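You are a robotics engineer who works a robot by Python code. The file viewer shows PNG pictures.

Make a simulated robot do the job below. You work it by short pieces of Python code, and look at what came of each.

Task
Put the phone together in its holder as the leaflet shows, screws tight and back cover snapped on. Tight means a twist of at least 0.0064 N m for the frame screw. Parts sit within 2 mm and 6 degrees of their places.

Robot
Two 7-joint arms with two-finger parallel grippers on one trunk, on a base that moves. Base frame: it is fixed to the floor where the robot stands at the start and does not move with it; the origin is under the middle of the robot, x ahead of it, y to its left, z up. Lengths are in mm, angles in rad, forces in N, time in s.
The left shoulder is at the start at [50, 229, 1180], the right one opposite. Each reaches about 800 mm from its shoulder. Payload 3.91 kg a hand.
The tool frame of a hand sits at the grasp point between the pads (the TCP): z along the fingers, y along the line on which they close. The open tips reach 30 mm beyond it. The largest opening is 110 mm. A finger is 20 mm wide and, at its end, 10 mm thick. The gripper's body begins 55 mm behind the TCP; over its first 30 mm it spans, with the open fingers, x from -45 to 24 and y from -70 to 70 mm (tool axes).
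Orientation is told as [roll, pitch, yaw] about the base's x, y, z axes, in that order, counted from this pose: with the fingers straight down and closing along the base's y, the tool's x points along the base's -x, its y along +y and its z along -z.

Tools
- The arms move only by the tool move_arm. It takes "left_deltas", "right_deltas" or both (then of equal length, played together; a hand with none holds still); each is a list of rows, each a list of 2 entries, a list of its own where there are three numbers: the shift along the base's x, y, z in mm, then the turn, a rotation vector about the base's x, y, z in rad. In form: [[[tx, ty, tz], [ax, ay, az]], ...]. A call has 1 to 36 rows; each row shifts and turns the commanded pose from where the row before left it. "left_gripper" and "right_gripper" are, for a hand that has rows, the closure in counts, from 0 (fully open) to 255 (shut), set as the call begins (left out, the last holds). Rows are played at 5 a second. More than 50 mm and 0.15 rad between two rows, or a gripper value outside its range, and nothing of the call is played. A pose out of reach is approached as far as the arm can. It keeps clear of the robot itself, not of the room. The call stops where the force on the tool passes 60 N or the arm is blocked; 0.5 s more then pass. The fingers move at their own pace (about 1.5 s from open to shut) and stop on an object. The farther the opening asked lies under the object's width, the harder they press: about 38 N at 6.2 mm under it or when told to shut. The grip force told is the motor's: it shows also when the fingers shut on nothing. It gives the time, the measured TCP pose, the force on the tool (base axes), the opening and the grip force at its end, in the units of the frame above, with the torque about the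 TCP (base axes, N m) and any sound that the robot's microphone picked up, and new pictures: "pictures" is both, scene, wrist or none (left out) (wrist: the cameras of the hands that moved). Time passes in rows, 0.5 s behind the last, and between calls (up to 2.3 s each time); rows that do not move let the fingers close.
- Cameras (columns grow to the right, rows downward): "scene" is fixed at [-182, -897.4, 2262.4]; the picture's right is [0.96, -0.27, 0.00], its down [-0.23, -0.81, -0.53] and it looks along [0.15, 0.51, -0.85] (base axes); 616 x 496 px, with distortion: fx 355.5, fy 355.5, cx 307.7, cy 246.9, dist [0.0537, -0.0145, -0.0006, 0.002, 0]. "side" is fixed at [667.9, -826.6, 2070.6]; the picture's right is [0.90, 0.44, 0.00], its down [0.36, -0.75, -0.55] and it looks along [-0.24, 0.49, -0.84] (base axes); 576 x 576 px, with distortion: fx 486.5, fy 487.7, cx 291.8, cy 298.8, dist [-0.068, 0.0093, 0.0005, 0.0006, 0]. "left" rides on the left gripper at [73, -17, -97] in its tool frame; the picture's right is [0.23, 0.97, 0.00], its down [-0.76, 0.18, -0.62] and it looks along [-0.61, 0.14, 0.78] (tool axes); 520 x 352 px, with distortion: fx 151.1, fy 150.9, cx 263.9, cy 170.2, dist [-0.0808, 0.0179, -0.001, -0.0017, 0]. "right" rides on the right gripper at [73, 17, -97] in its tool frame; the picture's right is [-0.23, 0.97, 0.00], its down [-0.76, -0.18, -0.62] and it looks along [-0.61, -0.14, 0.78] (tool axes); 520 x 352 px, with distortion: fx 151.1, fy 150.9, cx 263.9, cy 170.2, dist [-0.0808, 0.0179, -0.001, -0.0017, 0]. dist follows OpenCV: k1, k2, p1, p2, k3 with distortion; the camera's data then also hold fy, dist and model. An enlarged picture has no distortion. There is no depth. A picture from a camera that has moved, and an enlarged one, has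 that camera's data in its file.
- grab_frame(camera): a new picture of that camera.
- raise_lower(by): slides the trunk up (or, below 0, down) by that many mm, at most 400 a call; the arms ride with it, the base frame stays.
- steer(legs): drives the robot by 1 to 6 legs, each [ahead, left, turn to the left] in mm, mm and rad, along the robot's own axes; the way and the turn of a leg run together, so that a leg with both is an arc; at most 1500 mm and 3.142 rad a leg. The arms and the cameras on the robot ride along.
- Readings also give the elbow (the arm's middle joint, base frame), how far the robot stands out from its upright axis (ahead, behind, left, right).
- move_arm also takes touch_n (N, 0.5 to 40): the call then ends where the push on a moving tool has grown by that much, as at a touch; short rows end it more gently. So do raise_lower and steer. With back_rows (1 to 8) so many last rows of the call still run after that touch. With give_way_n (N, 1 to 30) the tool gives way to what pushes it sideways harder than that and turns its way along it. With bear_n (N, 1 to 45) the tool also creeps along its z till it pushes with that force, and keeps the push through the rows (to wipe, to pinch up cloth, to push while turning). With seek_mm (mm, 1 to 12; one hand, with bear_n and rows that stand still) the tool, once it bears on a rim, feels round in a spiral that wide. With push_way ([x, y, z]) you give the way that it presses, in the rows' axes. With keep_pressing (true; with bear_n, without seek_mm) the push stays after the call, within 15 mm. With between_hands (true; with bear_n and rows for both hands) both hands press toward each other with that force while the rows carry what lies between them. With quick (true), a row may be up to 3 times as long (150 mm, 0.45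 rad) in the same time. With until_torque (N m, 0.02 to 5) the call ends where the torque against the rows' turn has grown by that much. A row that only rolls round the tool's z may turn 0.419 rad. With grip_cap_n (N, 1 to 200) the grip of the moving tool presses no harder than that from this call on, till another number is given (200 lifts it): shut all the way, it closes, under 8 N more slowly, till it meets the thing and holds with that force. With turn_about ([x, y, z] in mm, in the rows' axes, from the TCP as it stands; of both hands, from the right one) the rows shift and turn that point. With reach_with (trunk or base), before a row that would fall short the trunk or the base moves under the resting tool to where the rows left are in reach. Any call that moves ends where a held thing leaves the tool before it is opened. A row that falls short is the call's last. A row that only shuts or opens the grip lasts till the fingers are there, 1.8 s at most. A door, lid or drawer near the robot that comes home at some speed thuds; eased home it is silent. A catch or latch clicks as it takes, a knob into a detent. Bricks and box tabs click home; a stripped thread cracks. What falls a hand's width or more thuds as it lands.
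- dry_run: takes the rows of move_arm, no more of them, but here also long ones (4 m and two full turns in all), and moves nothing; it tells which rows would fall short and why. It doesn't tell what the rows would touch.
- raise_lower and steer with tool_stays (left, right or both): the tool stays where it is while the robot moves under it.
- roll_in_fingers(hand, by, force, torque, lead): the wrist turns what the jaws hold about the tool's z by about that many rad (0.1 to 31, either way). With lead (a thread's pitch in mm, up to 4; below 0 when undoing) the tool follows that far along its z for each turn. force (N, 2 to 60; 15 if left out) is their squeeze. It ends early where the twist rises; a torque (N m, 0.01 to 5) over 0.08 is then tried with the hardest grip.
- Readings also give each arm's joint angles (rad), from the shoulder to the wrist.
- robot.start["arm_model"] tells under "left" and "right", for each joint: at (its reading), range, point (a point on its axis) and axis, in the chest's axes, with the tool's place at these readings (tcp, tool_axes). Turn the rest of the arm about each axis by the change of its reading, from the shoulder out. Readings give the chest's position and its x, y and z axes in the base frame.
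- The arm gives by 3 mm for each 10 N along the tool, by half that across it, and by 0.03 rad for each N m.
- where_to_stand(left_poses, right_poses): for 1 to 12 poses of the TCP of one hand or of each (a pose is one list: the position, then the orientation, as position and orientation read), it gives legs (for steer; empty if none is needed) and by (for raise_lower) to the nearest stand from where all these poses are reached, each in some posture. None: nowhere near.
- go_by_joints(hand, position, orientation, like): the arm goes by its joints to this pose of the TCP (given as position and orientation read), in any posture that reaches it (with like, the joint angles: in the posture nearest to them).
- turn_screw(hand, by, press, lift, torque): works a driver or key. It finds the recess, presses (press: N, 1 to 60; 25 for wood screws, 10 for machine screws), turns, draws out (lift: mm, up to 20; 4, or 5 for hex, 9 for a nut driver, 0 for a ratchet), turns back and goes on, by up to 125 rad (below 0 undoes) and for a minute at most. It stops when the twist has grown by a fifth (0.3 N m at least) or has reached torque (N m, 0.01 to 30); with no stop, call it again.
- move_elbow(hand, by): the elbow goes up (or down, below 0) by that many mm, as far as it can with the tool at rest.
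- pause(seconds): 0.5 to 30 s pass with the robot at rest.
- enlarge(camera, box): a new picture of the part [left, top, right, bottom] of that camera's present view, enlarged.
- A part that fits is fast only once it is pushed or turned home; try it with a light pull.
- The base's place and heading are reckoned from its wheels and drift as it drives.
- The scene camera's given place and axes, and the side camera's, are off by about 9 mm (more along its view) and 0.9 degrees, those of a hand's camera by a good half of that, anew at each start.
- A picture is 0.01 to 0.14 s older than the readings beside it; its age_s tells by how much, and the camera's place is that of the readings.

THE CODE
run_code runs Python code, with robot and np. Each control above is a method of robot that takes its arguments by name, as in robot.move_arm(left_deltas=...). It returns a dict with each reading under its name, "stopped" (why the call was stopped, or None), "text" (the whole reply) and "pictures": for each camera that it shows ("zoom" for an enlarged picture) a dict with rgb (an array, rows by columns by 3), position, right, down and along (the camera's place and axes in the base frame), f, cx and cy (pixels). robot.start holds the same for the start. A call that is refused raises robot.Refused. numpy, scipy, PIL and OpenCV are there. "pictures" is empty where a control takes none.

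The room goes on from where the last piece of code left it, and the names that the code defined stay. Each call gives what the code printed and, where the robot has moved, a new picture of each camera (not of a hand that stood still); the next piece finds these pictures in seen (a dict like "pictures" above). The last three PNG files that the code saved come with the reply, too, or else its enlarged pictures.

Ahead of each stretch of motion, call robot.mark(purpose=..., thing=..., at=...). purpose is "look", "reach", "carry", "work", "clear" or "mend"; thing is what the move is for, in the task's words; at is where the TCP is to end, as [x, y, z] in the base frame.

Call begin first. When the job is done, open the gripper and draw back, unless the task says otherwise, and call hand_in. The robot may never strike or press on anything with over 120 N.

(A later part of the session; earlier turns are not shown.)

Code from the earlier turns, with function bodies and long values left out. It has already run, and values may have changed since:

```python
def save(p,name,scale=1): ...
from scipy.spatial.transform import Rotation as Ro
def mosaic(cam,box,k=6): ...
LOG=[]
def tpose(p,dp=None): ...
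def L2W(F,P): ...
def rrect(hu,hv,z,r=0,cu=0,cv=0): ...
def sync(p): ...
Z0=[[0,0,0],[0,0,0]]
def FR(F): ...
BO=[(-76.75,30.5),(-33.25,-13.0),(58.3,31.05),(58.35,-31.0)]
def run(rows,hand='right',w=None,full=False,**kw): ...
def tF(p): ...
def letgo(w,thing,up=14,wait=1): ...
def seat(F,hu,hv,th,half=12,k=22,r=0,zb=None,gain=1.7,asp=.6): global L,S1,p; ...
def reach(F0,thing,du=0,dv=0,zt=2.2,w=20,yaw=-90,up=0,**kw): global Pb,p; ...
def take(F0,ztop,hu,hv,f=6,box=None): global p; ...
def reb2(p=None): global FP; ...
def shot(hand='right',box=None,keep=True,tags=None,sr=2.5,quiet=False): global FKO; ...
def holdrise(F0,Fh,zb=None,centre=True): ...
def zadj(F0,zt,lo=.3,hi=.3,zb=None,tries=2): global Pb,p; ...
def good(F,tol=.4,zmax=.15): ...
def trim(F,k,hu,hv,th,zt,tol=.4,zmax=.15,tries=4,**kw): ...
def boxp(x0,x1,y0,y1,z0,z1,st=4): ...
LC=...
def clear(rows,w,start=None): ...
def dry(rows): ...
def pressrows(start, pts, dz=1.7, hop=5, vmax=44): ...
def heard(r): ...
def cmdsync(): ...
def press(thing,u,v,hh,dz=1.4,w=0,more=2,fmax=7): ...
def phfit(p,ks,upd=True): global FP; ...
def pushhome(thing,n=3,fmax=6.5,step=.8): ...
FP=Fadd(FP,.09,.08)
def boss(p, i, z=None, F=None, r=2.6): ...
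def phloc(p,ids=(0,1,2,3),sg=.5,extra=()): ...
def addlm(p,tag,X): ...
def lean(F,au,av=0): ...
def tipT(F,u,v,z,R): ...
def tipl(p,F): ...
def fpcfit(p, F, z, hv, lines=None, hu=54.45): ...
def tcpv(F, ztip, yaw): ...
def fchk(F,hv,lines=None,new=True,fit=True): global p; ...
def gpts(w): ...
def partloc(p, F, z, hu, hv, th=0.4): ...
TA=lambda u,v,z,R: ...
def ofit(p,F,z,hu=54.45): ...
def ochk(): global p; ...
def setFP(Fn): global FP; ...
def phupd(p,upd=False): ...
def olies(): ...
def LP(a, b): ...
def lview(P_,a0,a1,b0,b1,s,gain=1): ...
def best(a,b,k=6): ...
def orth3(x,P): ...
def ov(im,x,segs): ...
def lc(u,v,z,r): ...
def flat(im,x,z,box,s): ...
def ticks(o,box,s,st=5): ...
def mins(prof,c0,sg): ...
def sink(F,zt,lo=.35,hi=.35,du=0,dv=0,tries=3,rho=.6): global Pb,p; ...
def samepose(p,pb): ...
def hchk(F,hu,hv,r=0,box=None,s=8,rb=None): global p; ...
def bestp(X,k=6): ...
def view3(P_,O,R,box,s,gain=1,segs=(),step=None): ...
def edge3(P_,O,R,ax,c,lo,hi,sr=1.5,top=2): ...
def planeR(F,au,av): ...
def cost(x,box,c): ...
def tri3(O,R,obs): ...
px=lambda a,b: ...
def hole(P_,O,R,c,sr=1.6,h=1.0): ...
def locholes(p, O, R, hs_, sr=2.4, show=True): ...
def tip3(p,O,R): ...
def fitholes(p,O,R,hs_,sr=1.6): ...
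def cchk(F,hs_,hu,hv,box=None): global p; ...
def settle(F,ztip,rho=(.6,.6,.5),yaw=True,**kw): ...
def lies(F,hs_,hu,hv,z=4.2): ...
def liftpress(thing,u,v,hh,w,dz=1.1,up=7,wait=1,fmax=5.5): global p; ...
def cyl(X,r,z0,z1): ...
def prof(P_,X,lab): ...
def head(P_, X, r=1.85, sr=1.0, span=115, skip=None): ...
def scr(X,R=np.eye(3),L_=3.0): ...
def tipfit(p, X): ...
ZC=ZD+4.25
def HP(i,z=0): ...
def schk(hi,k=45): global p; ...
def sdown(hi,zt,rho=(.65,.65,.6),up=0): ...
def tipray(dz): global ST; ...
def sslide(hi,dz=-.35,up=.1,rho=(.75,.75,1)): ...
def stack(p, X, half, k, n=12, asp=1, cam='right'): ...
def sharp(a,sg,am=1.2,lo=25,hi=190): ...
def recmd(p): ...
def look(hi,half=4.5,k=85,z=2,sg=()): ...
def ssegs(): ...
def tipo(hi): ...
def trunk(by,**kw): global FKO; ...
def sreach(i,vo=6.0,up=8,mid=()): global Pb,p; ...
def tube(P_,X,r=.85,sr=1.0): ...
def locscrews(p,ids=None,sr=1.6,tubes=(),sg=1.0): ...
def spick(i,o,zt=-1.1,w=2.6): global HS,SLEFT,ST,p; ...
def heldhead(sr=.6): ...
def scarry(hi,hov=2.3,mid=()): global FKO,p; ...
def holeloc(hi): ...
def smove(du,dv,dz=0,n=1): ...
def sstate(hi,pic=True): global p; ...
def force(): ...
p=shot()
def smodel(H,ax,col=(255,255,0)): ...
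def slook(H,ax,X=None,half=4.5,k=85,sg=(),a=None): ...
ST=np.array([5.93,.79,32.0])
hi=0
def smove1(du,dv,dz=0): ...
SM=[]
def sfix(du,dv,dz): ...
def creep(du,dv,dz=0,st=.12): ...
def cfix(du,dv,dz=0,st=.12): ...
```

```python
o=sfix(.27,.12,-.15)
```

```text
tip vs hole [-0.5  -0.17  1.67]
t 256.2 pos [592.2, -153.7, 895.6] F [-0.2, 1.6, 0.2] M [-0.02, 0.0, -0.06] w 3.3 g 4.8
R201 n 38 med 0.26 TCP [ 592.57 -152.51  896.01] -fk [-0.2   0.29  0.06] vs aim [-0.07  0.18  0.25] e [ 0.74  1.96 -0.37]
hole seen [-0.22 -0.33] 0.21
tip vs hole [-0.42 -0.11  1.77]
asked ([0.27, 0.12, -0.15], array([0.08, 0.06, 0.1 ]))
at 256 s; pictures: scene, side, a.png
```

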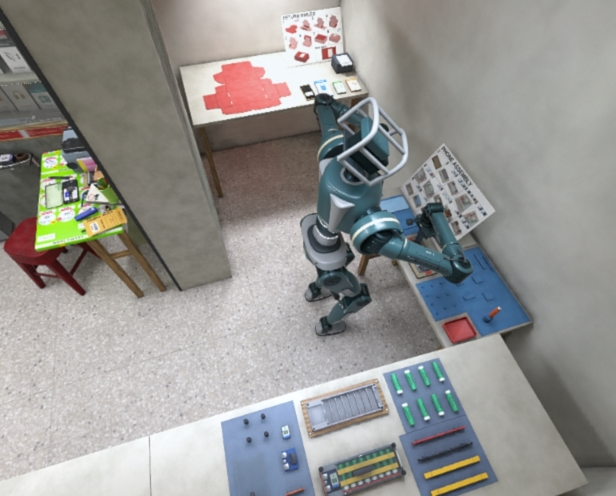

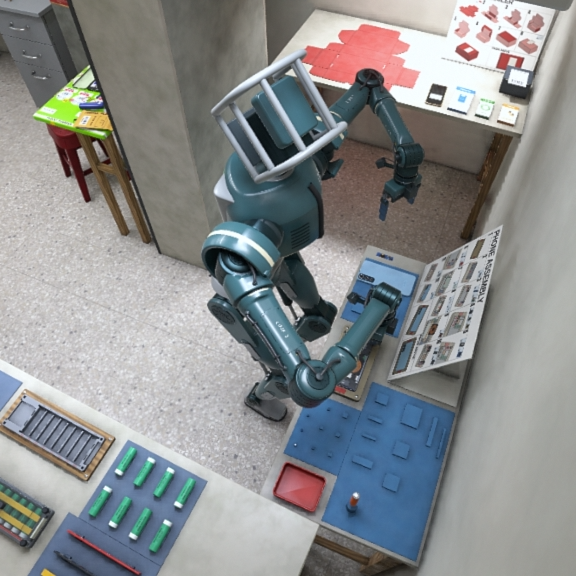

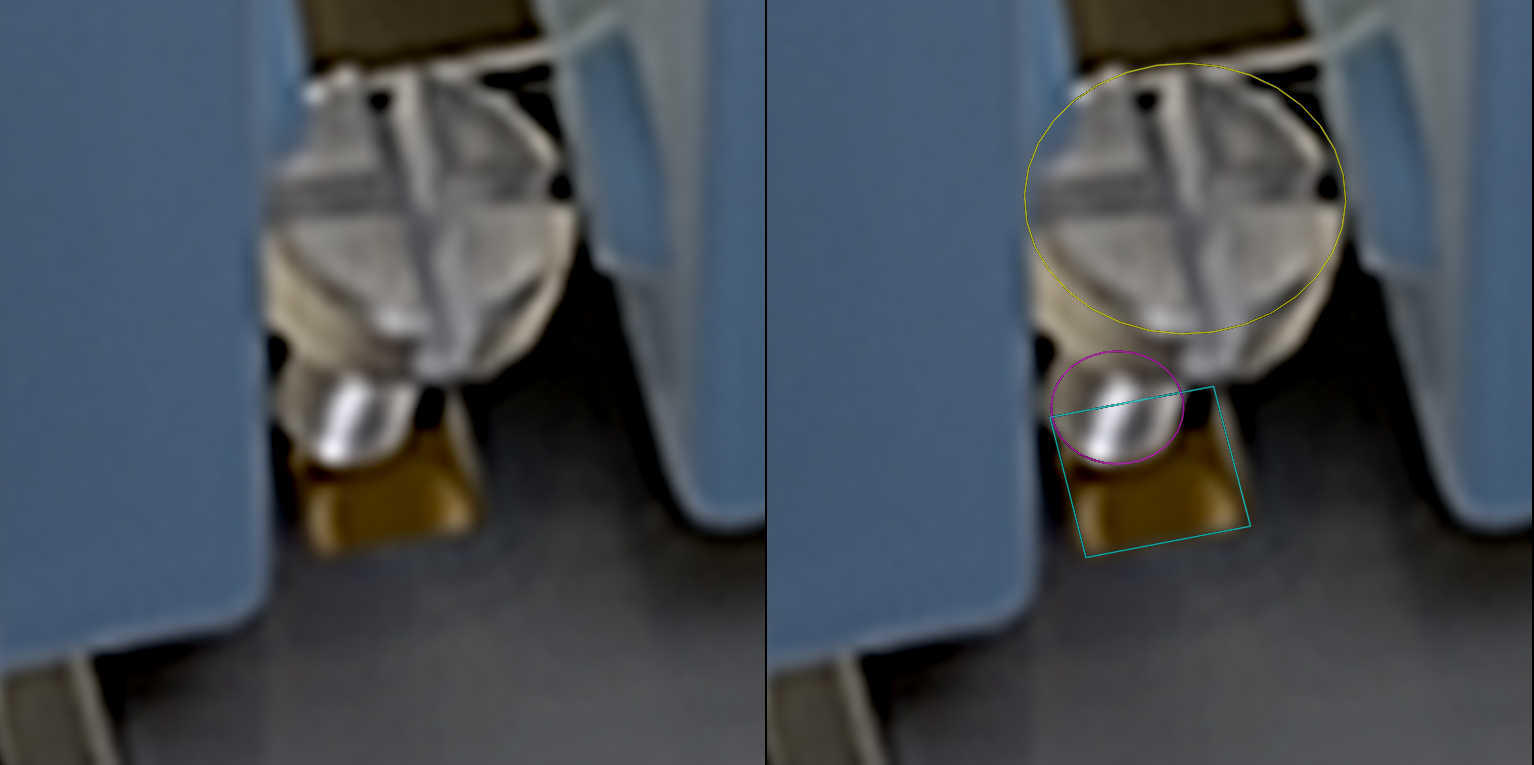

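```python
np.set_printoptions(linewidth=200)
print(LOG[-1].keys())
with np.printoptions(precision=4,suppress=True):
    for l in LOG[-16:]:
        k=[x for x in l if 'right' in x and 'joint' in x]
        print(l['time_s'],np.array(l[k[0]]),l['right_position'],l['right_orientation'])
print(LOG[-1]['text'])
```

```text
dict_keys(['stopped', 'text', 'time_s', 'left_position', 'left_orientation', 'left_force', 'left_moment', 'left_gripper_width', 'left_grip_force', 'left_joint angles', 'left_elbow', 'right_position', 'right_orientation', 'right_force', 'right_moment', 'right_gripper_width', 'right_grip_force', 'right_joint angles', 'right_elbow', "right joints allow a turn about the tool's z of", 'trunk travel left (down, up)', 'robot x, y, heading', 'stands out', 'chest position', 'chest axes'])
242.6 [ 1.319  1.018 -1.637  2.065 -1.822  1.389 -2.112] [600.4, -288.0, 894.9] [0.0, 0.0, 0.052]
243.4 [ 1.326  1.021 -1.635  2.068 -1.815  1.395 -2.11 ] [600.3, -288.0, 894.7] [0.0, 0.0, 0.052]
244.0 [ 1.326  1.021 -1.635  2.07  -1.815  1.395 -2.11 ] [600.3, -288.0, 894.6] [0.0, 0.0, 0.052]
246.3 [ 1.227  1.616 -1.646  2.136 -1.791  1.21  -2.618] [522.1, -463.4, 882.4] [0.004, -0.002, 0.046]
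247.0 [ 1.227  1.618 -1.646  2.14  -1.792  1.208 -2.616] [522.7, -462.1, 882.6] [0.002, -0.002, 0.043]
247.7 [ 1.225  1.62  -1.646  2.145 -1.794  1.208 -2.611] [521.4, -461.3, 881.9] [0.002, -0.002, 0.043]
248.4 [ 1.225  1.62  -1.646  2.14  -1.791  1.208 -2.616] [521.4, -462.4, 881.6] [0.002, -0.002, 0.043]
249.0 [ 1.223  1.618 -1.646  2.14  -1.794  1.206 -2.615] [522.0, -463.3, 881.6] [0.002, -0.002, 0.043]
249.6 [ 1.223  1.618 -1.646  2.138 -1.794  1.206 -2.615] [522.0, -463.4, 881.5] [0.002, -0.002, 0.043]
250.2 [ 1.227  1.621 -1.641  2.143 -1.789  1.213 -2.618] [522.6, -462.0, 888.0] [0.002, -0.002, 0.043]
253.5 [ 1.309  0.611 -1.618  1.997 -1.85   1.484 -1.78 ] [592.4, -153.4, 898.4] [-0.003, -0.004, 0.052]
254.0 [ 1.306  0.607 -1.62   1.995 -1.855  1.48  -1.777] [593.1, -153.3, 896.7] [-0.003, -0.004, 0.052]
254.5 [ 1.306  0.607 -1.62   1.995 -1.855  1.48  -1.777] [593.1, -153.2, 896.7] [-0.001, -0.004, 0.052]
255.2 [ 1.304  0.606 -1.621  1.995 -1.857  1.478 -1.777] [590.8, -153.3, 894.6] [-0.001, -0.004, 0.052]
255.7 [ 1.306  0.606 -1.62   1.995 -1.855  1.48  -1.777] [592.1, -153.6, 895.5] [-0.001, -0.004, 0.052]
256.2 [ 1.306  0.607 -1.62   1.995 -1.855  1.48  -1.777] [592.2, -153.7, 895.6] [-0.001, -0.004, 0.052]
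time_s: 256.2
left_position: [501.3, 264.3, 974.3]
left_orientation: [-0.005, -0.002, -0.493]
left_force: [-0.1, 0.2, 0.0]
left_moment: [0.03, -0.01, 0.01]
left_gripper_width: 110.0
left_grip_force: 0.1
left_joint angles: [1.541, 1.534, -1.649, 2.412, -1.651, 1.497, -2.761]
left_elbow: [292.6, 478.8, 1187.1]
right_position: [592.2, -153.7, 895.6]
right_orientation: [-0.001, -0.004, 0.052]
right_force: [-0.2, 1.6, 0.2]
right_moment: [-0.02, 0.0, -0.06]
right_gripper_width: 3.3
right_grip_force: 4.8
right_joint angles: [1.306, 0.607, -1.62, 1.995, -1.855, 1.48, -1.777]
right_elbow: [529.9, -444.6, 1119.6]
right joints allow a turn about the tool's z of: [5.061, -1.222]
trunk travel left (down, up): [-411.0, 92.0]
robot x, y, heading: [217.5, -61.5, 0.012]
stands out: [420.0, 295.0, 600.0, 447.0]
chest position: [217.0, -57.9, 1189.9]
chest axes: [[1.0, 0.0091, 0.0], [-0.0091, 1.0, 0.0], [0.0, 0.0, 1.0]]
at 256 s; pictures: none, as the robot has not moved
```

```python
def yfix(du):
    th=du/ST[0];o0=tipo(hi);sync(p);run([[[0,0,0],[0,0,th]],Z0]);o=sstate(hi);print('roll',th,o-o0);return o
o=yfix(.36)
```

```text
tip vs hole [-0.42 -0.11  1.77]
t 256.9 pos [592.2, -153.8, 895.5] F [0.0, -0.3, 0.5] M [-0.01, 0.0, -0.03] w 3.3 g 4.5
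R202 n 39 med 0.25 TCP [ 592.59 -152.53  895.93] -fk [0.7  0.08 0.26] vs aim [ 0.03 -0.02 -0.07] e [ 0.76  1.94 -0.44]
hole seen [0.73 0.4 ] 0.16
tip vs hole [-0.04 -0.11  1.69]
roll 0.06070826306913997 [ 0.37 -0.   -0.08]
at 257 s; pictures: scene, right, side, a.png
```

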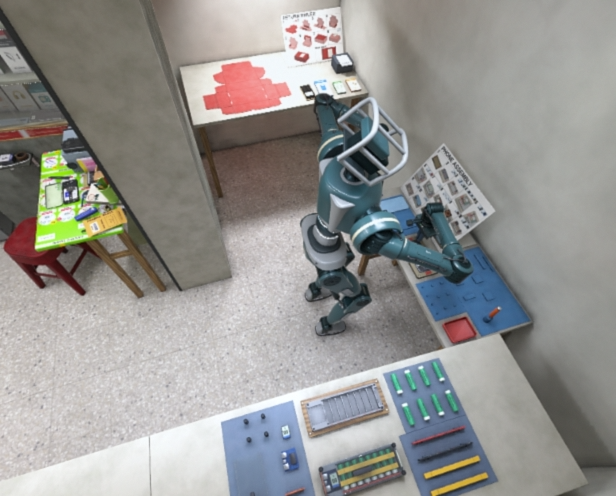

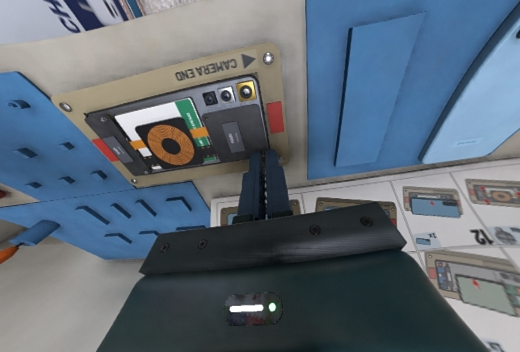

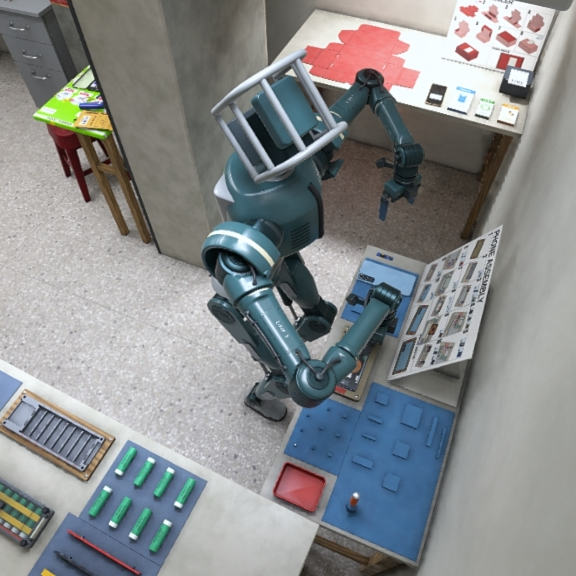

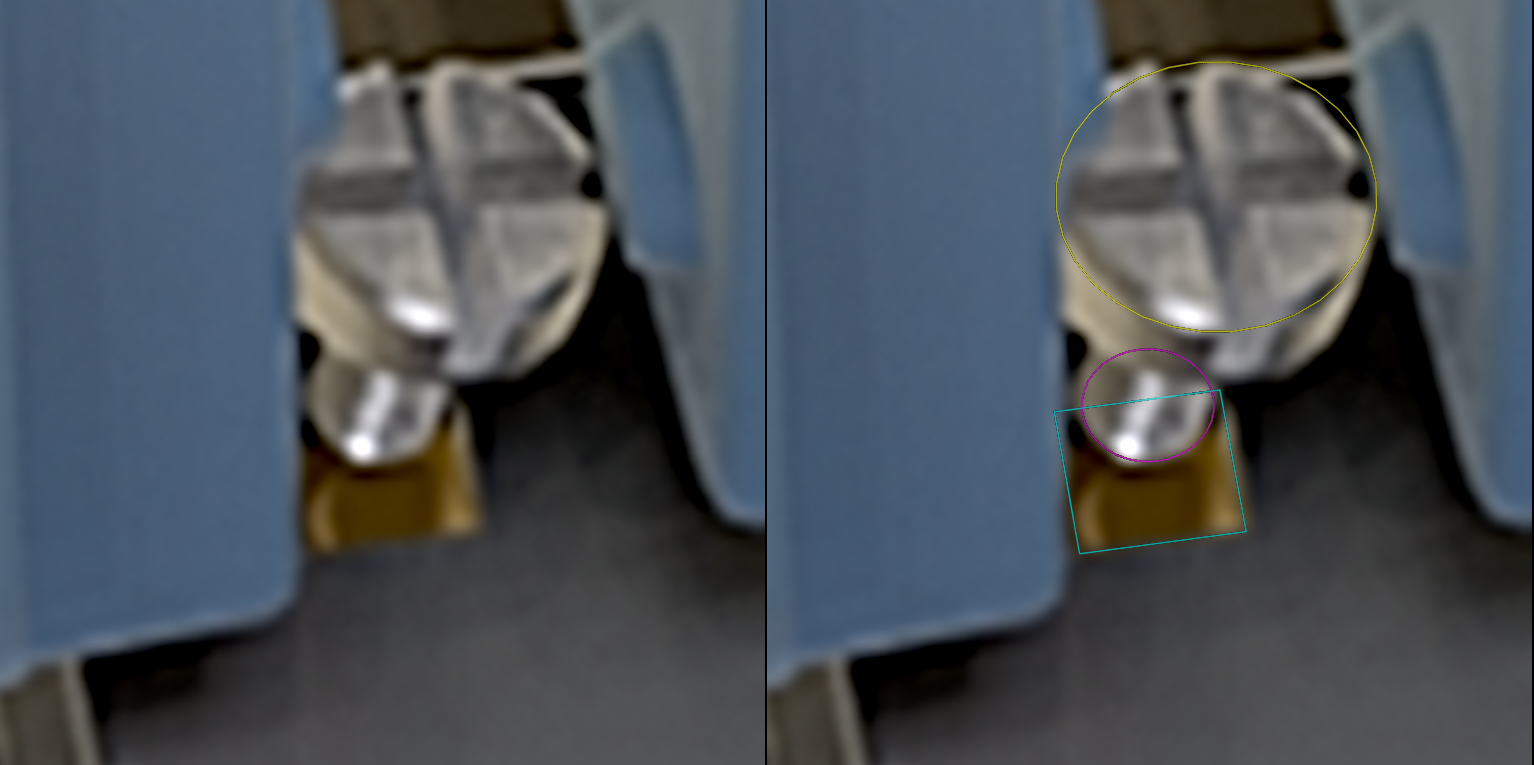

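```python
r=trunk(-2.8);print(heard(r));o=sstate(hi)
```

```text
t 257.5 pos [591.4, -152.8, 894.8] F [-0.1, 0.5, 0.5] M [0.0, -0.01, -0.02] w 3.3 g 4.6
[]
   (trunk moved)
R203 n 37 med 0.25 TCP [ 592.85 -152.58  893.6 ] -fk [ 0.54  0.11 -0.51] vs aim [ 0.28 -0.07  0.39] e [1.02 1.89 0.02]
hole seen [0.18 0.8 ] 0.17
tip vs hole [ 0.02  0.12 -0.63]
at 257 s; pictures: scene, side, a.png
```

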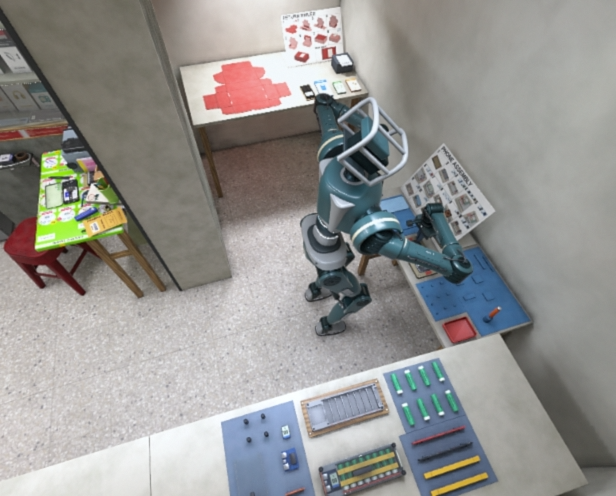

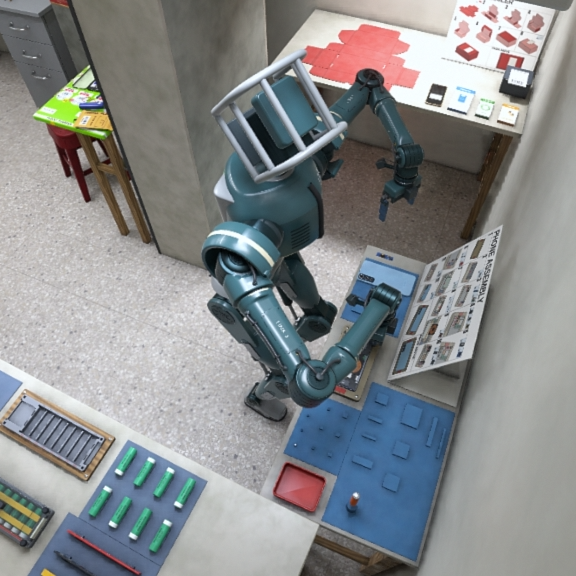

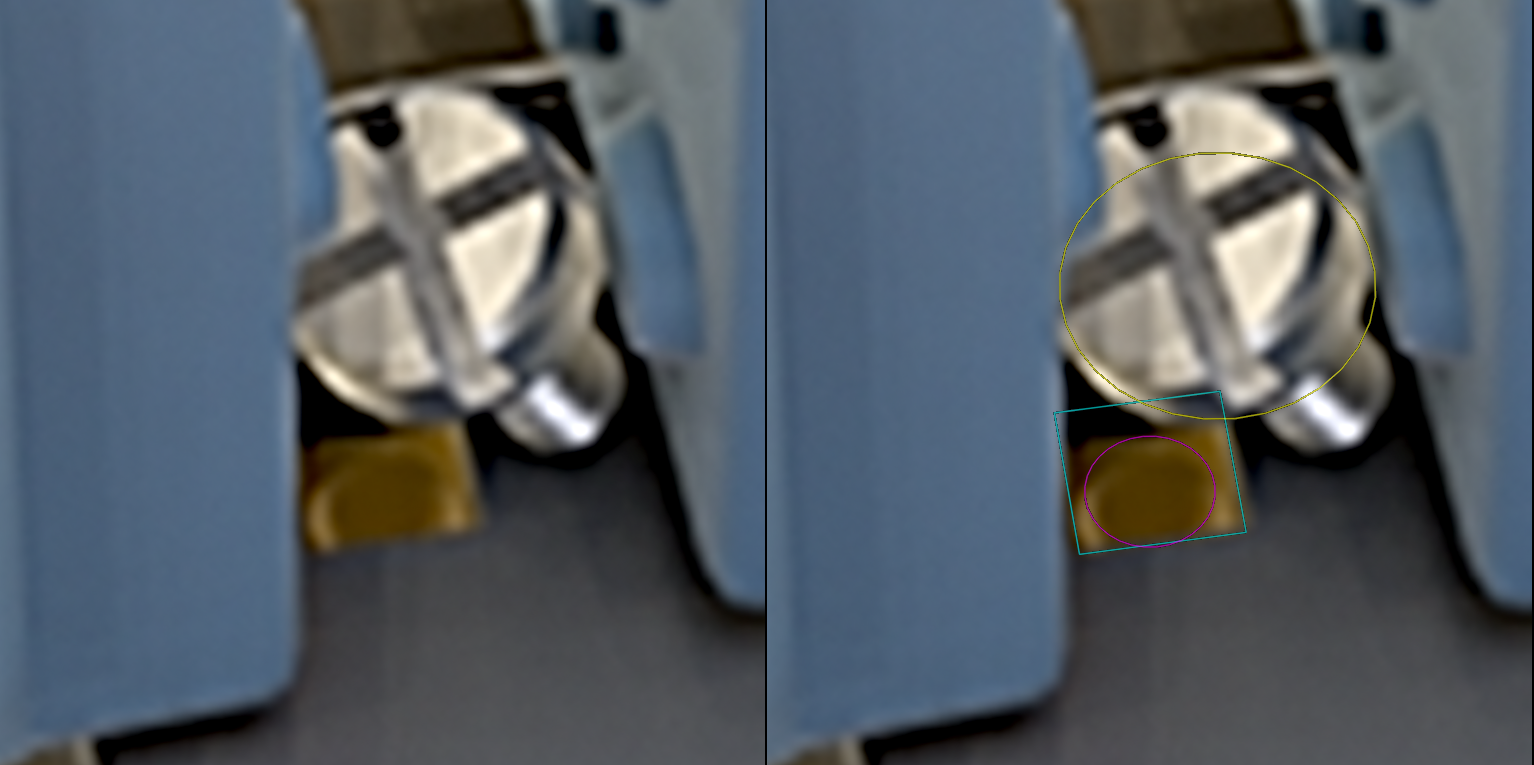

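```python
T_,R_=tpose(p);H=T_+R_@np.array([5.8,.35,27.2]);ax=R_@[0,-np.sin(.43),np.cos(.43)]
im,a0=slook(H,ax,X=HP(0,2),sg=[(L2W(FP,rrect(1,1,ZC,0,*BO[0])),(0,255,255))]);save(im,'a.png')
print(FR(FP).T@(H+4.2*ax-HP(0)))
m=mosaic('side',[395,225,505,385]);save(m['rgb'],'b.png',1.5)
print(LC)
```

```text
[2.2  0.4  0.35]
[[ 797.22  183.87 1104.93]
 [ 818.86 -232.61 1101.34]
 [ 667.4  -241.2   846.43]
 [ 647.08  178.89  846.16]]
at 257 s; pictures: a.png, b.png
```

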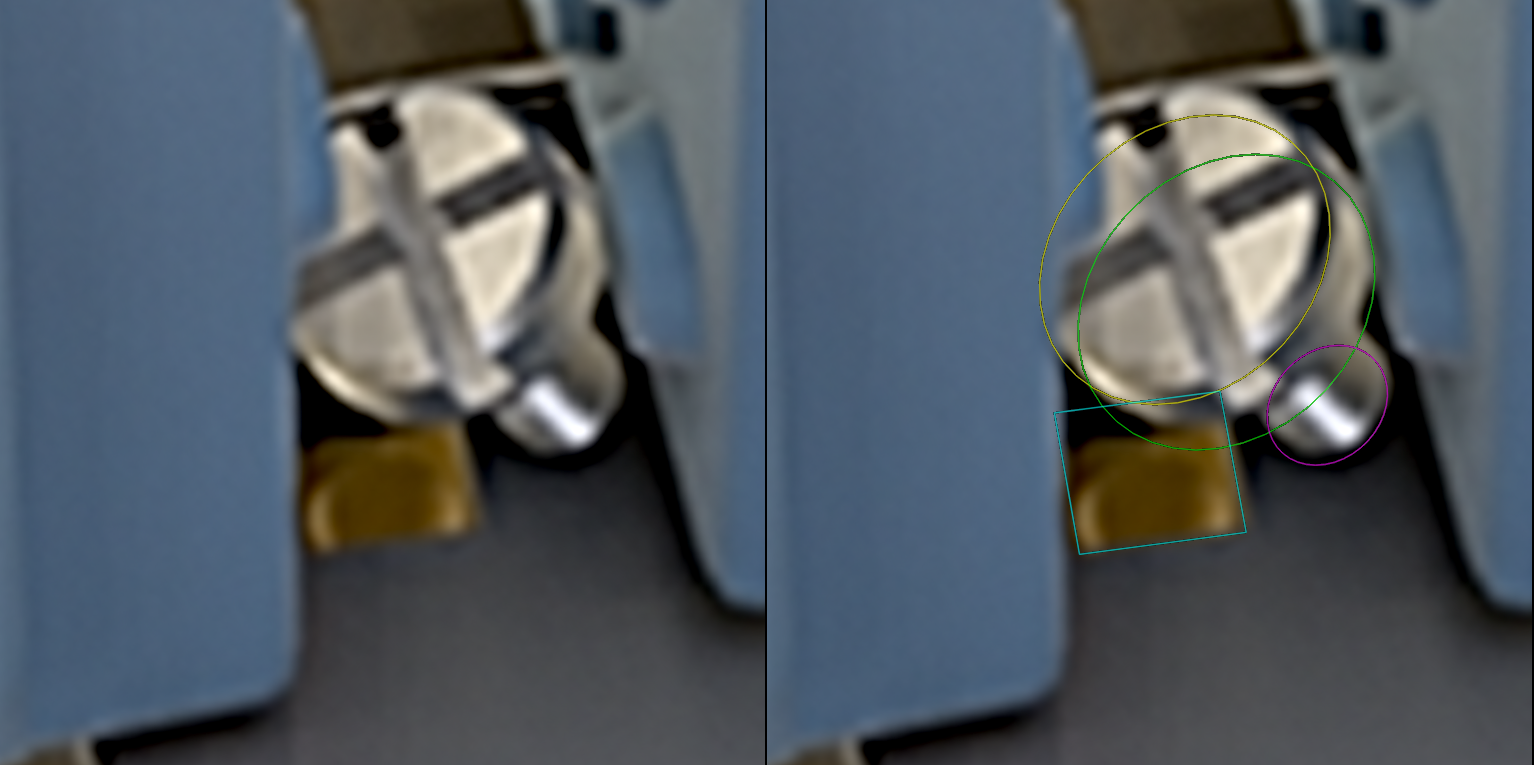

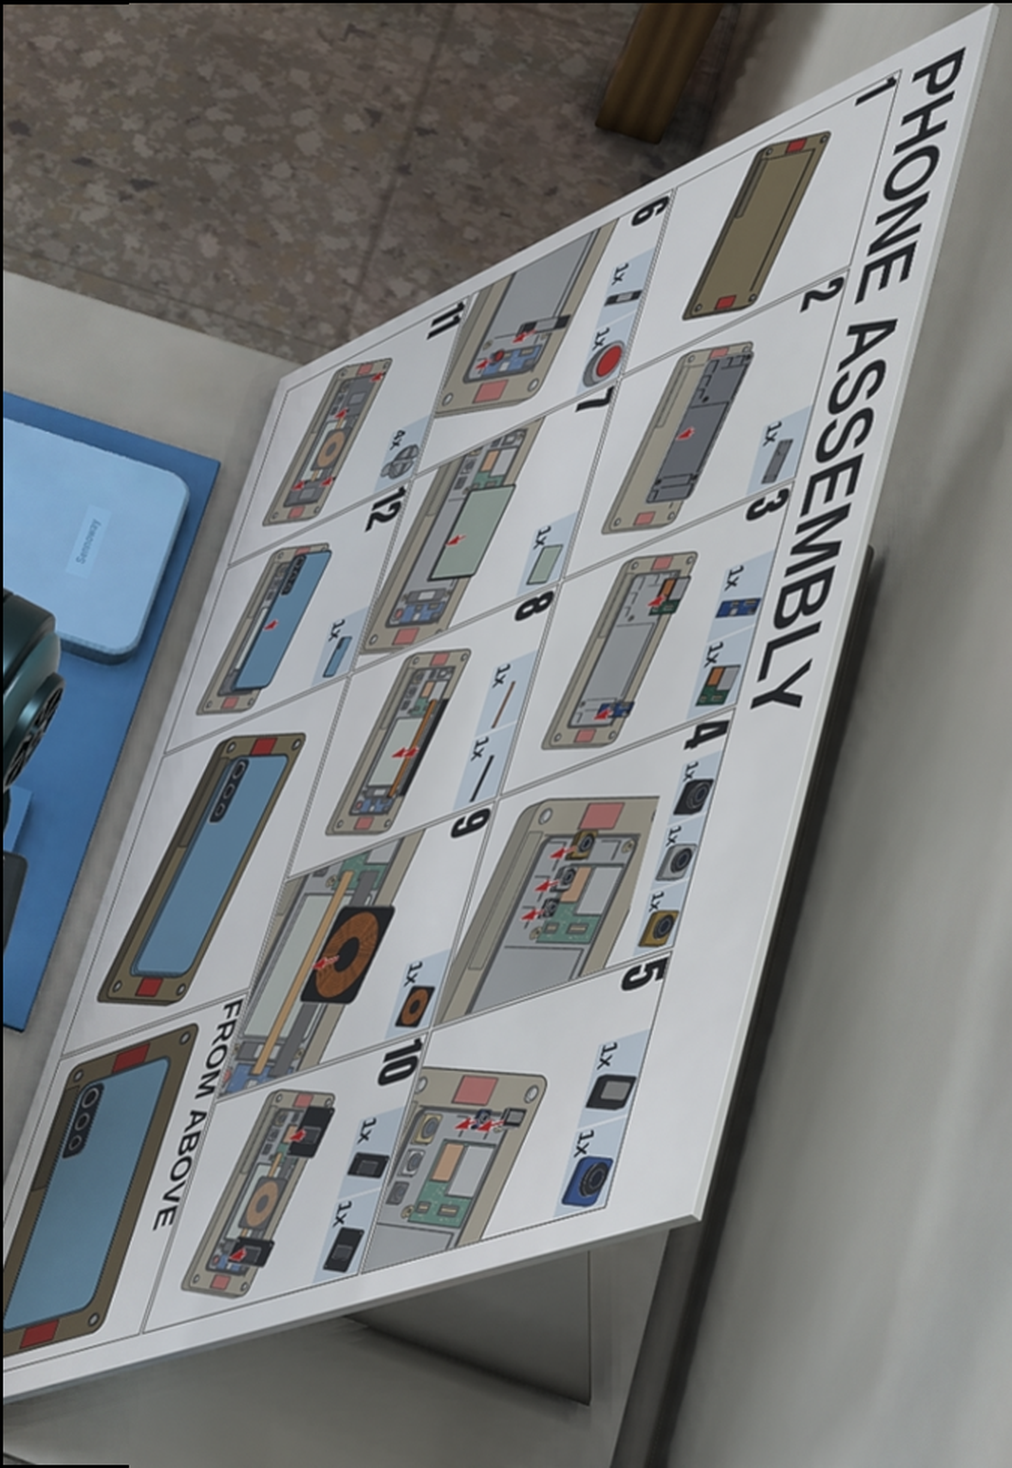

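```python
am=robot.start['arm_model']['right'];print({k:v for k,v in am.items() if k!='joints'});
for j in am.get('joints',[]): print(j)
T_,R_=tpose(p);tipw=HP(0)+FR(FP)@[2.19,.55,.3];ST=R_.T@(tipw-T_);HS=ST-4.2*np.array([0,-np.sin(.43),np.cos(.43)]);print(ST,HS)
```

```text
{'at': [0.88855, 1.39871, -0.46356, 2.18864, -1.40272, 1.98461, -2.37819], 'range': [[-1.15192, 2.96706], [-0.40143, 2.56563], [-2.56563, 2.56563], [0.03491, 2.51327], [-2.86234, 2.86234], [-2.00713, 2.00713], [-3.00197, 3.00197]], 'point': [[50.0, -164.6, 0.0], [50.0, -229.0, 0.0], [62.4, -320.6, -10.0], [109.3, -532.9, -25.1], [185.5, -487.3, 16.5], [320.4, -358.1, 98.5], [320.4, -358.2, 43.5]], 'axis': [[0.0, -1.0, 0.0], [-0.6305, 0.0, -0.7762], [0.1329, -0.9852, -0.108], [-0.402, -0.1532, 0.9027], [0.6615, 0.6331, 0.402], [-0.6914, 0.7225, -0.0001], [0.0, -0.0001, -1.0]], 'slides': [False, False, False, False, False, False, False], 'tcp': [320.4, -358.2, -91.5], 'tool_axes': [[-1.0, 0.0, 0.0], [0.0, 1.0, -0.0001], [0.0, -0.0001, -1.0]]}
[ 5.65 -1.41 31.07] [ 5.65  0.35 27.25]
at 257 s; pictures: none, as the robot has not moved
```

```python
def wrows(du,dv,roll=0,n=1):
    d=FR(FP)@[du,dv,0];L=190+ST[2];om=np.array([d[1],-d[0],0])/L
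    return [[(d*190/L/n).tolist(),(om/n+[0,0,roll/n]).tolist()]]*n
def wplan(tu,tv):
    # roll puts u right, a tilt about the wrist centre does the rest
    T_,R_=tpose(p);o=FR(FP).T@(T_+R_@ST-HP(hi));r=FR(FP).T@(R_@ST)
    f=lambda th:o+Ro.from_rotvec([0,0,th]).apply(r)-r
    from scipy.optimize import brentq
    th=brentq(lambda t:f(t)[0]-tu,-.9,.9);return th,tv-f(th)[1]
robot.mark(purpose='mend',thing='screw',at=(tpose(p)[0]+[0,0,1]).tolist())
trunk(1.1);p=shot();o=tipo(hi);th,dv=wplan(.12,0);print(th,dv)
sync(p);run(wrows(0,dv,th,3)+[Z0])
def sview(tilt,pv_=0,half=4.5):
    T_,R_=tpose(p);ax=R_@(ST-HS);return save(slook(T_+R_@HS,ax,X=HP(hi,2),half=half,sg=[(L2W(FP,rrect(1,1,ZC,0,*BO[hi])),(0,255,255))])[0],'a.png')
p=shot();o=tipo(hi);sview(0)
```

```text
t 258.0 pos [591.6, -153.3, 895.0] F [-0.5, -0.2, 0.4] M [-0.03, 0.03, 0.01] w 3.6 g 4.4
R204 n 38 med 0.26 TCP [ 592.67 -152.47  894.46] -fk [-0.24  0.25 -0.85] vs aim [0.1  0.03 0.15] e [ 0.84  1.99 -0.22]
tip vs hole [2.08 0.37 1.16]
-0.3434535046425188 -0.0831398531037042
t 259.0 pos [591.6, -153.3, 895.4] F [-0.4, -0.9, -0.6] M [-0.01, -0.03, 0.01] w 3.6 g 4.4
R205 n 43 med 0.26 TCP [ 592.57 -152.57  894.78] -fk [-0.06 -0.47 -0.26] vs aim [-0.04 -0.09  0.32] e [0.81 1.9  0.1 ]
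tip vs hole [ 0.2  -0.04  1.48]
at 259 s; pictures: scene, right, side, a.png
```

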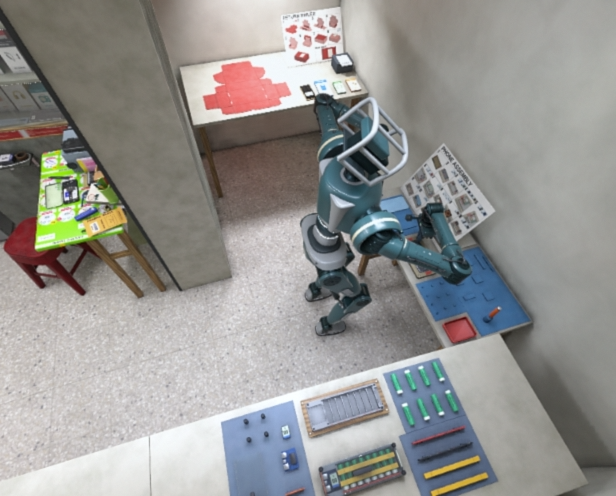

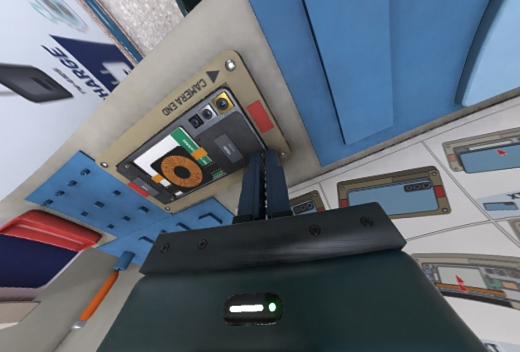

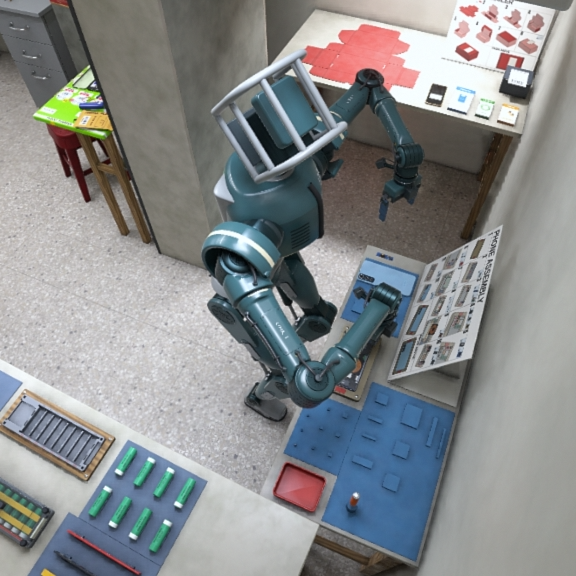

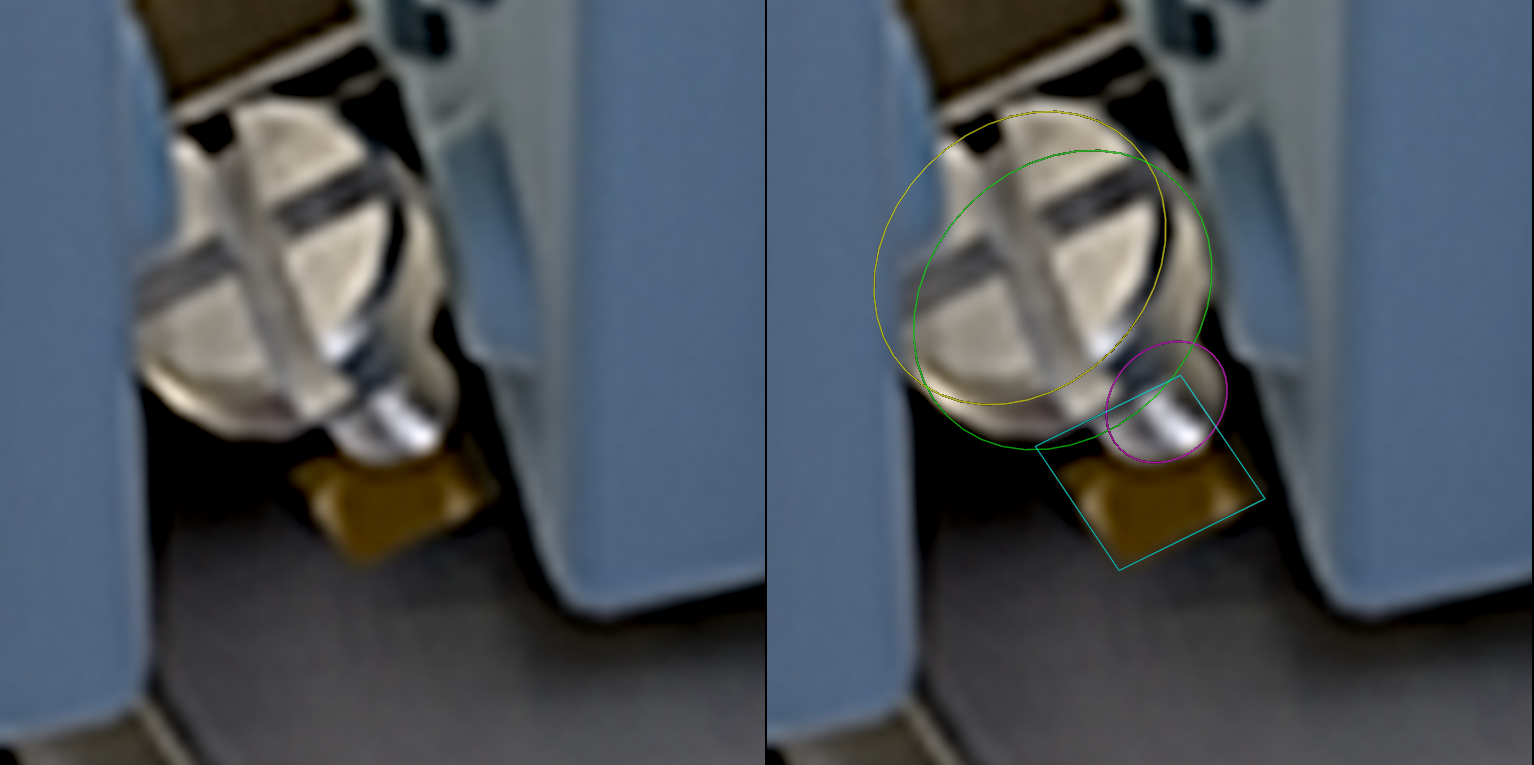

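```python
r=trunk(-1.6);p=shot();o=tipo(hi);sview(0)
```

```text
t 259.6 pos [592.0, -153.7, 892.4] F [0.4, 0.1, 0.6] M [-0.02, 0.01, -0.04] w 3.6 g 4.6
R206 n 43 med 0.27 TCP [ 592.68 -152.72  892.68] -fk [-0.16  0.16  1.1 ] vs aim [ 0.07 -0.24 -0.18] e [ 0.92  1.75 -0.39]
tip vs hole [ 0.38  0.1  -0.62]
at 260 s; pictures: scene, side, a.png
```

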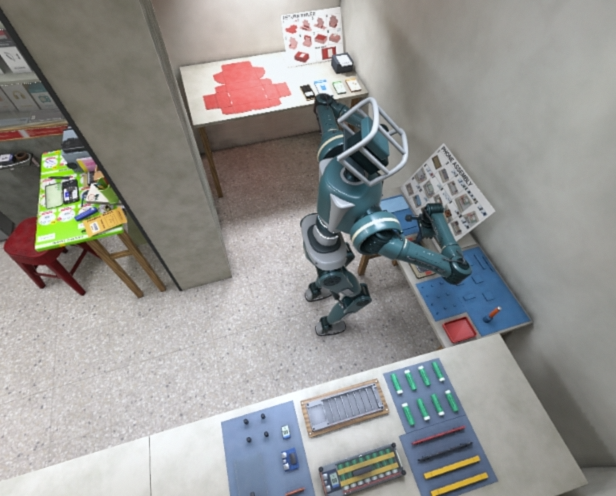

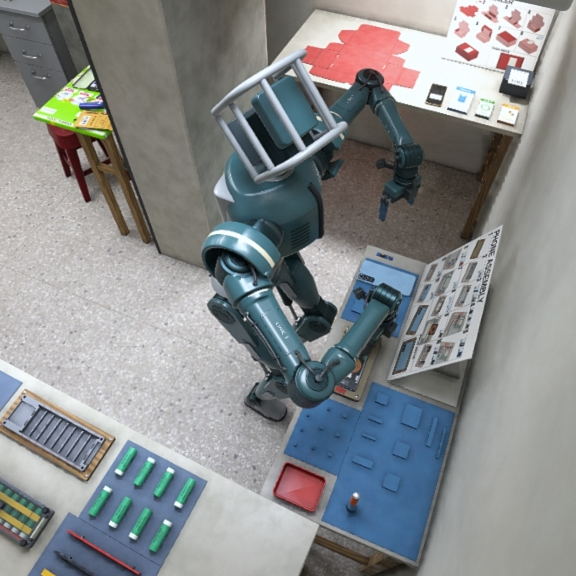

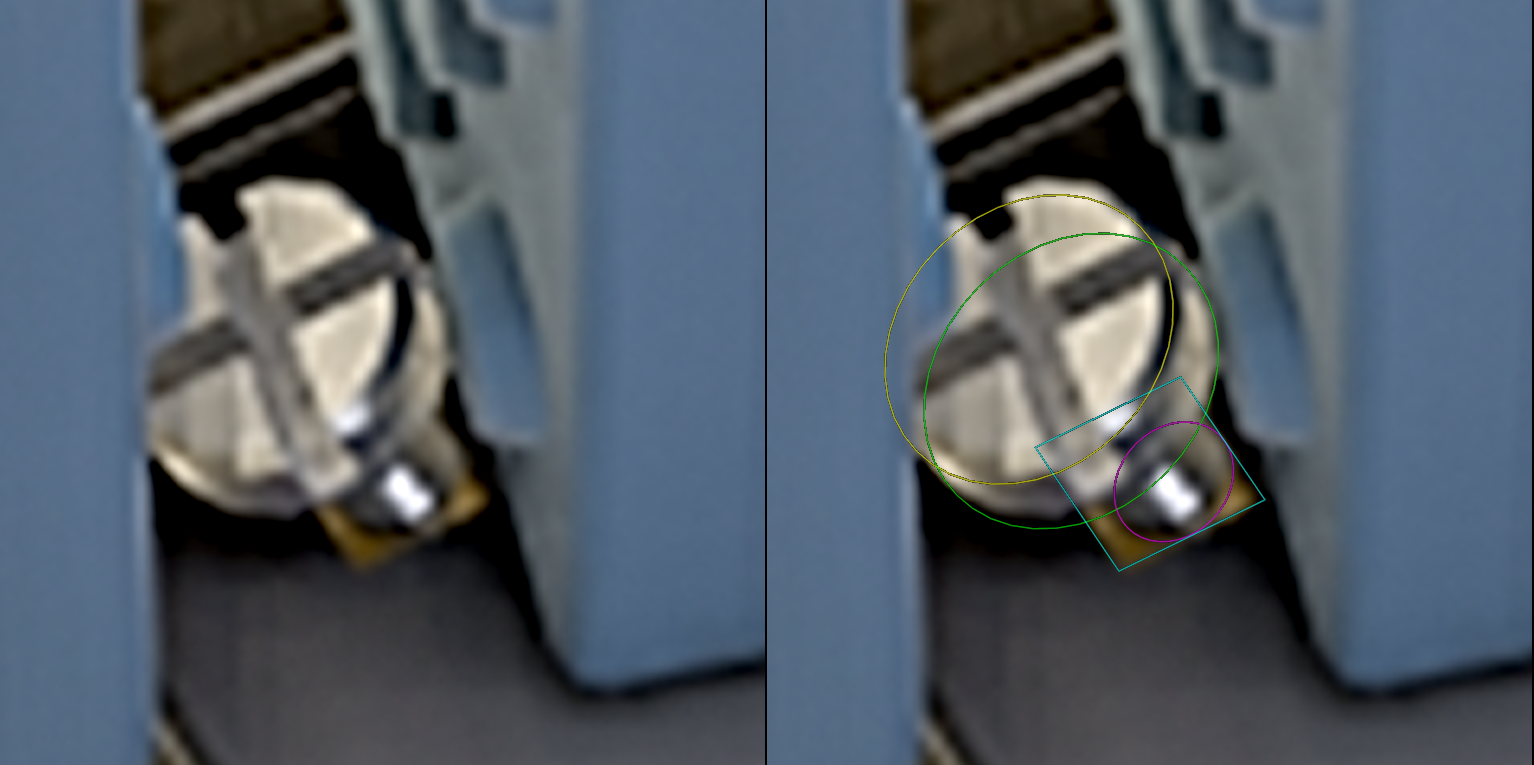

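```python
sync(p);r=run(wrows(0,0,.12,3)+[Z0]);print(heard(r));p=shot();o=tipo(hi);sview(0)
```

```text
t 260.4 pos [592.0, -153.5, 892.4] F [-0.3, 1.2, -0.2] M [0.02, 0.0, -0.02] w 3.6 g 4.9
[]
R207 n 38 med 0.24 TCP [ 592.66 -152.41  892.71] -fk [-0.3   0.11  0.54] vs aim [-0.01  0.31  0.03] e [ 0.9   2.06 -0.36]
tip vs hole [ 0.73  0.11 -0.59]
at 260 s; pictures: scene, right, side, a.png
```

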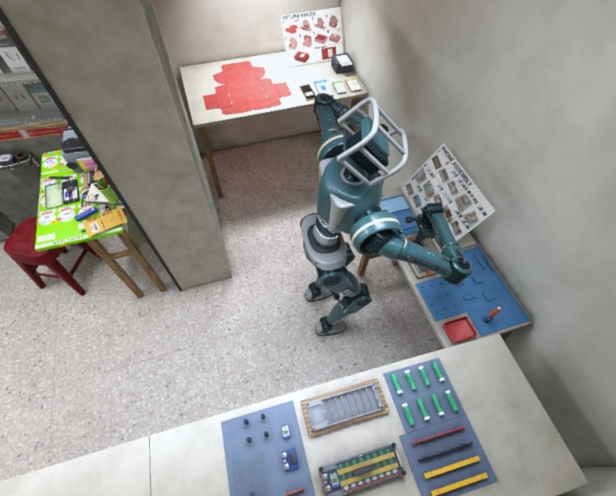

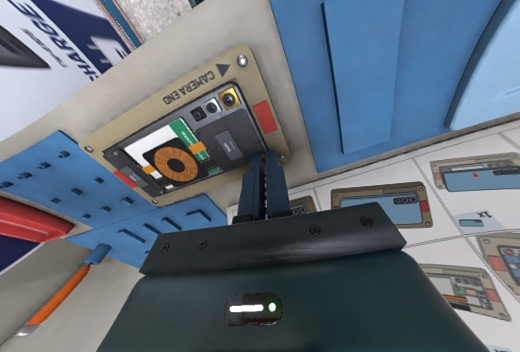

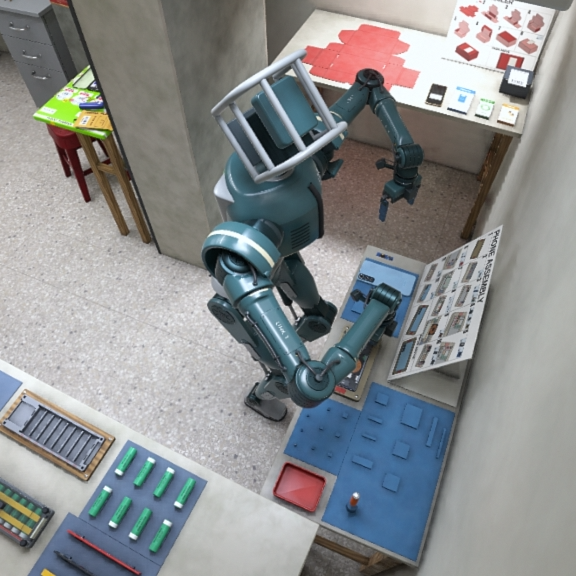

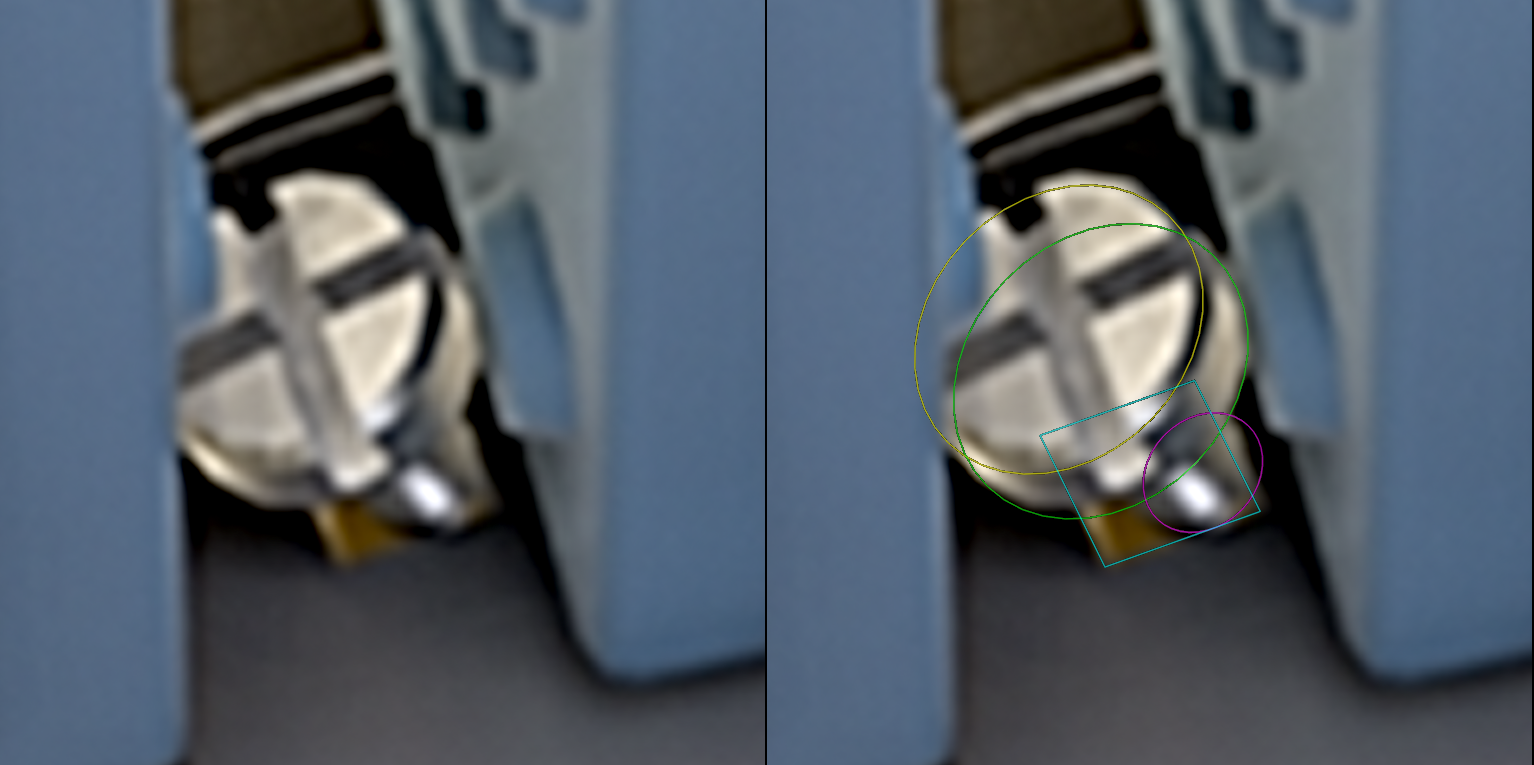

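```python
sync(p);r=run(wrows(0,0,.1,3)+[Z0]*2);print(heard(r));p=shot();o=tipo(hi);sview(0)
```

```text
t 261.5 pos [591.6, -152.6, 892.6] F [-0.08, 0.56, 0.09] M [-0.02, 0.0, -0.02] w 3.6 g 4.7
[]
R208 n 37 med 0.19 TCP [ 592.61 -151.87  892.79] -fk [-0.16  0.22  0.09] vs aim [-0.05  0.54  0.08] e [ 0.85  2.6  -0.29]
tip vs hole [ 0.69  0.15 -0.51]
at 262 s; pictures: scene, right, side, a.png
```

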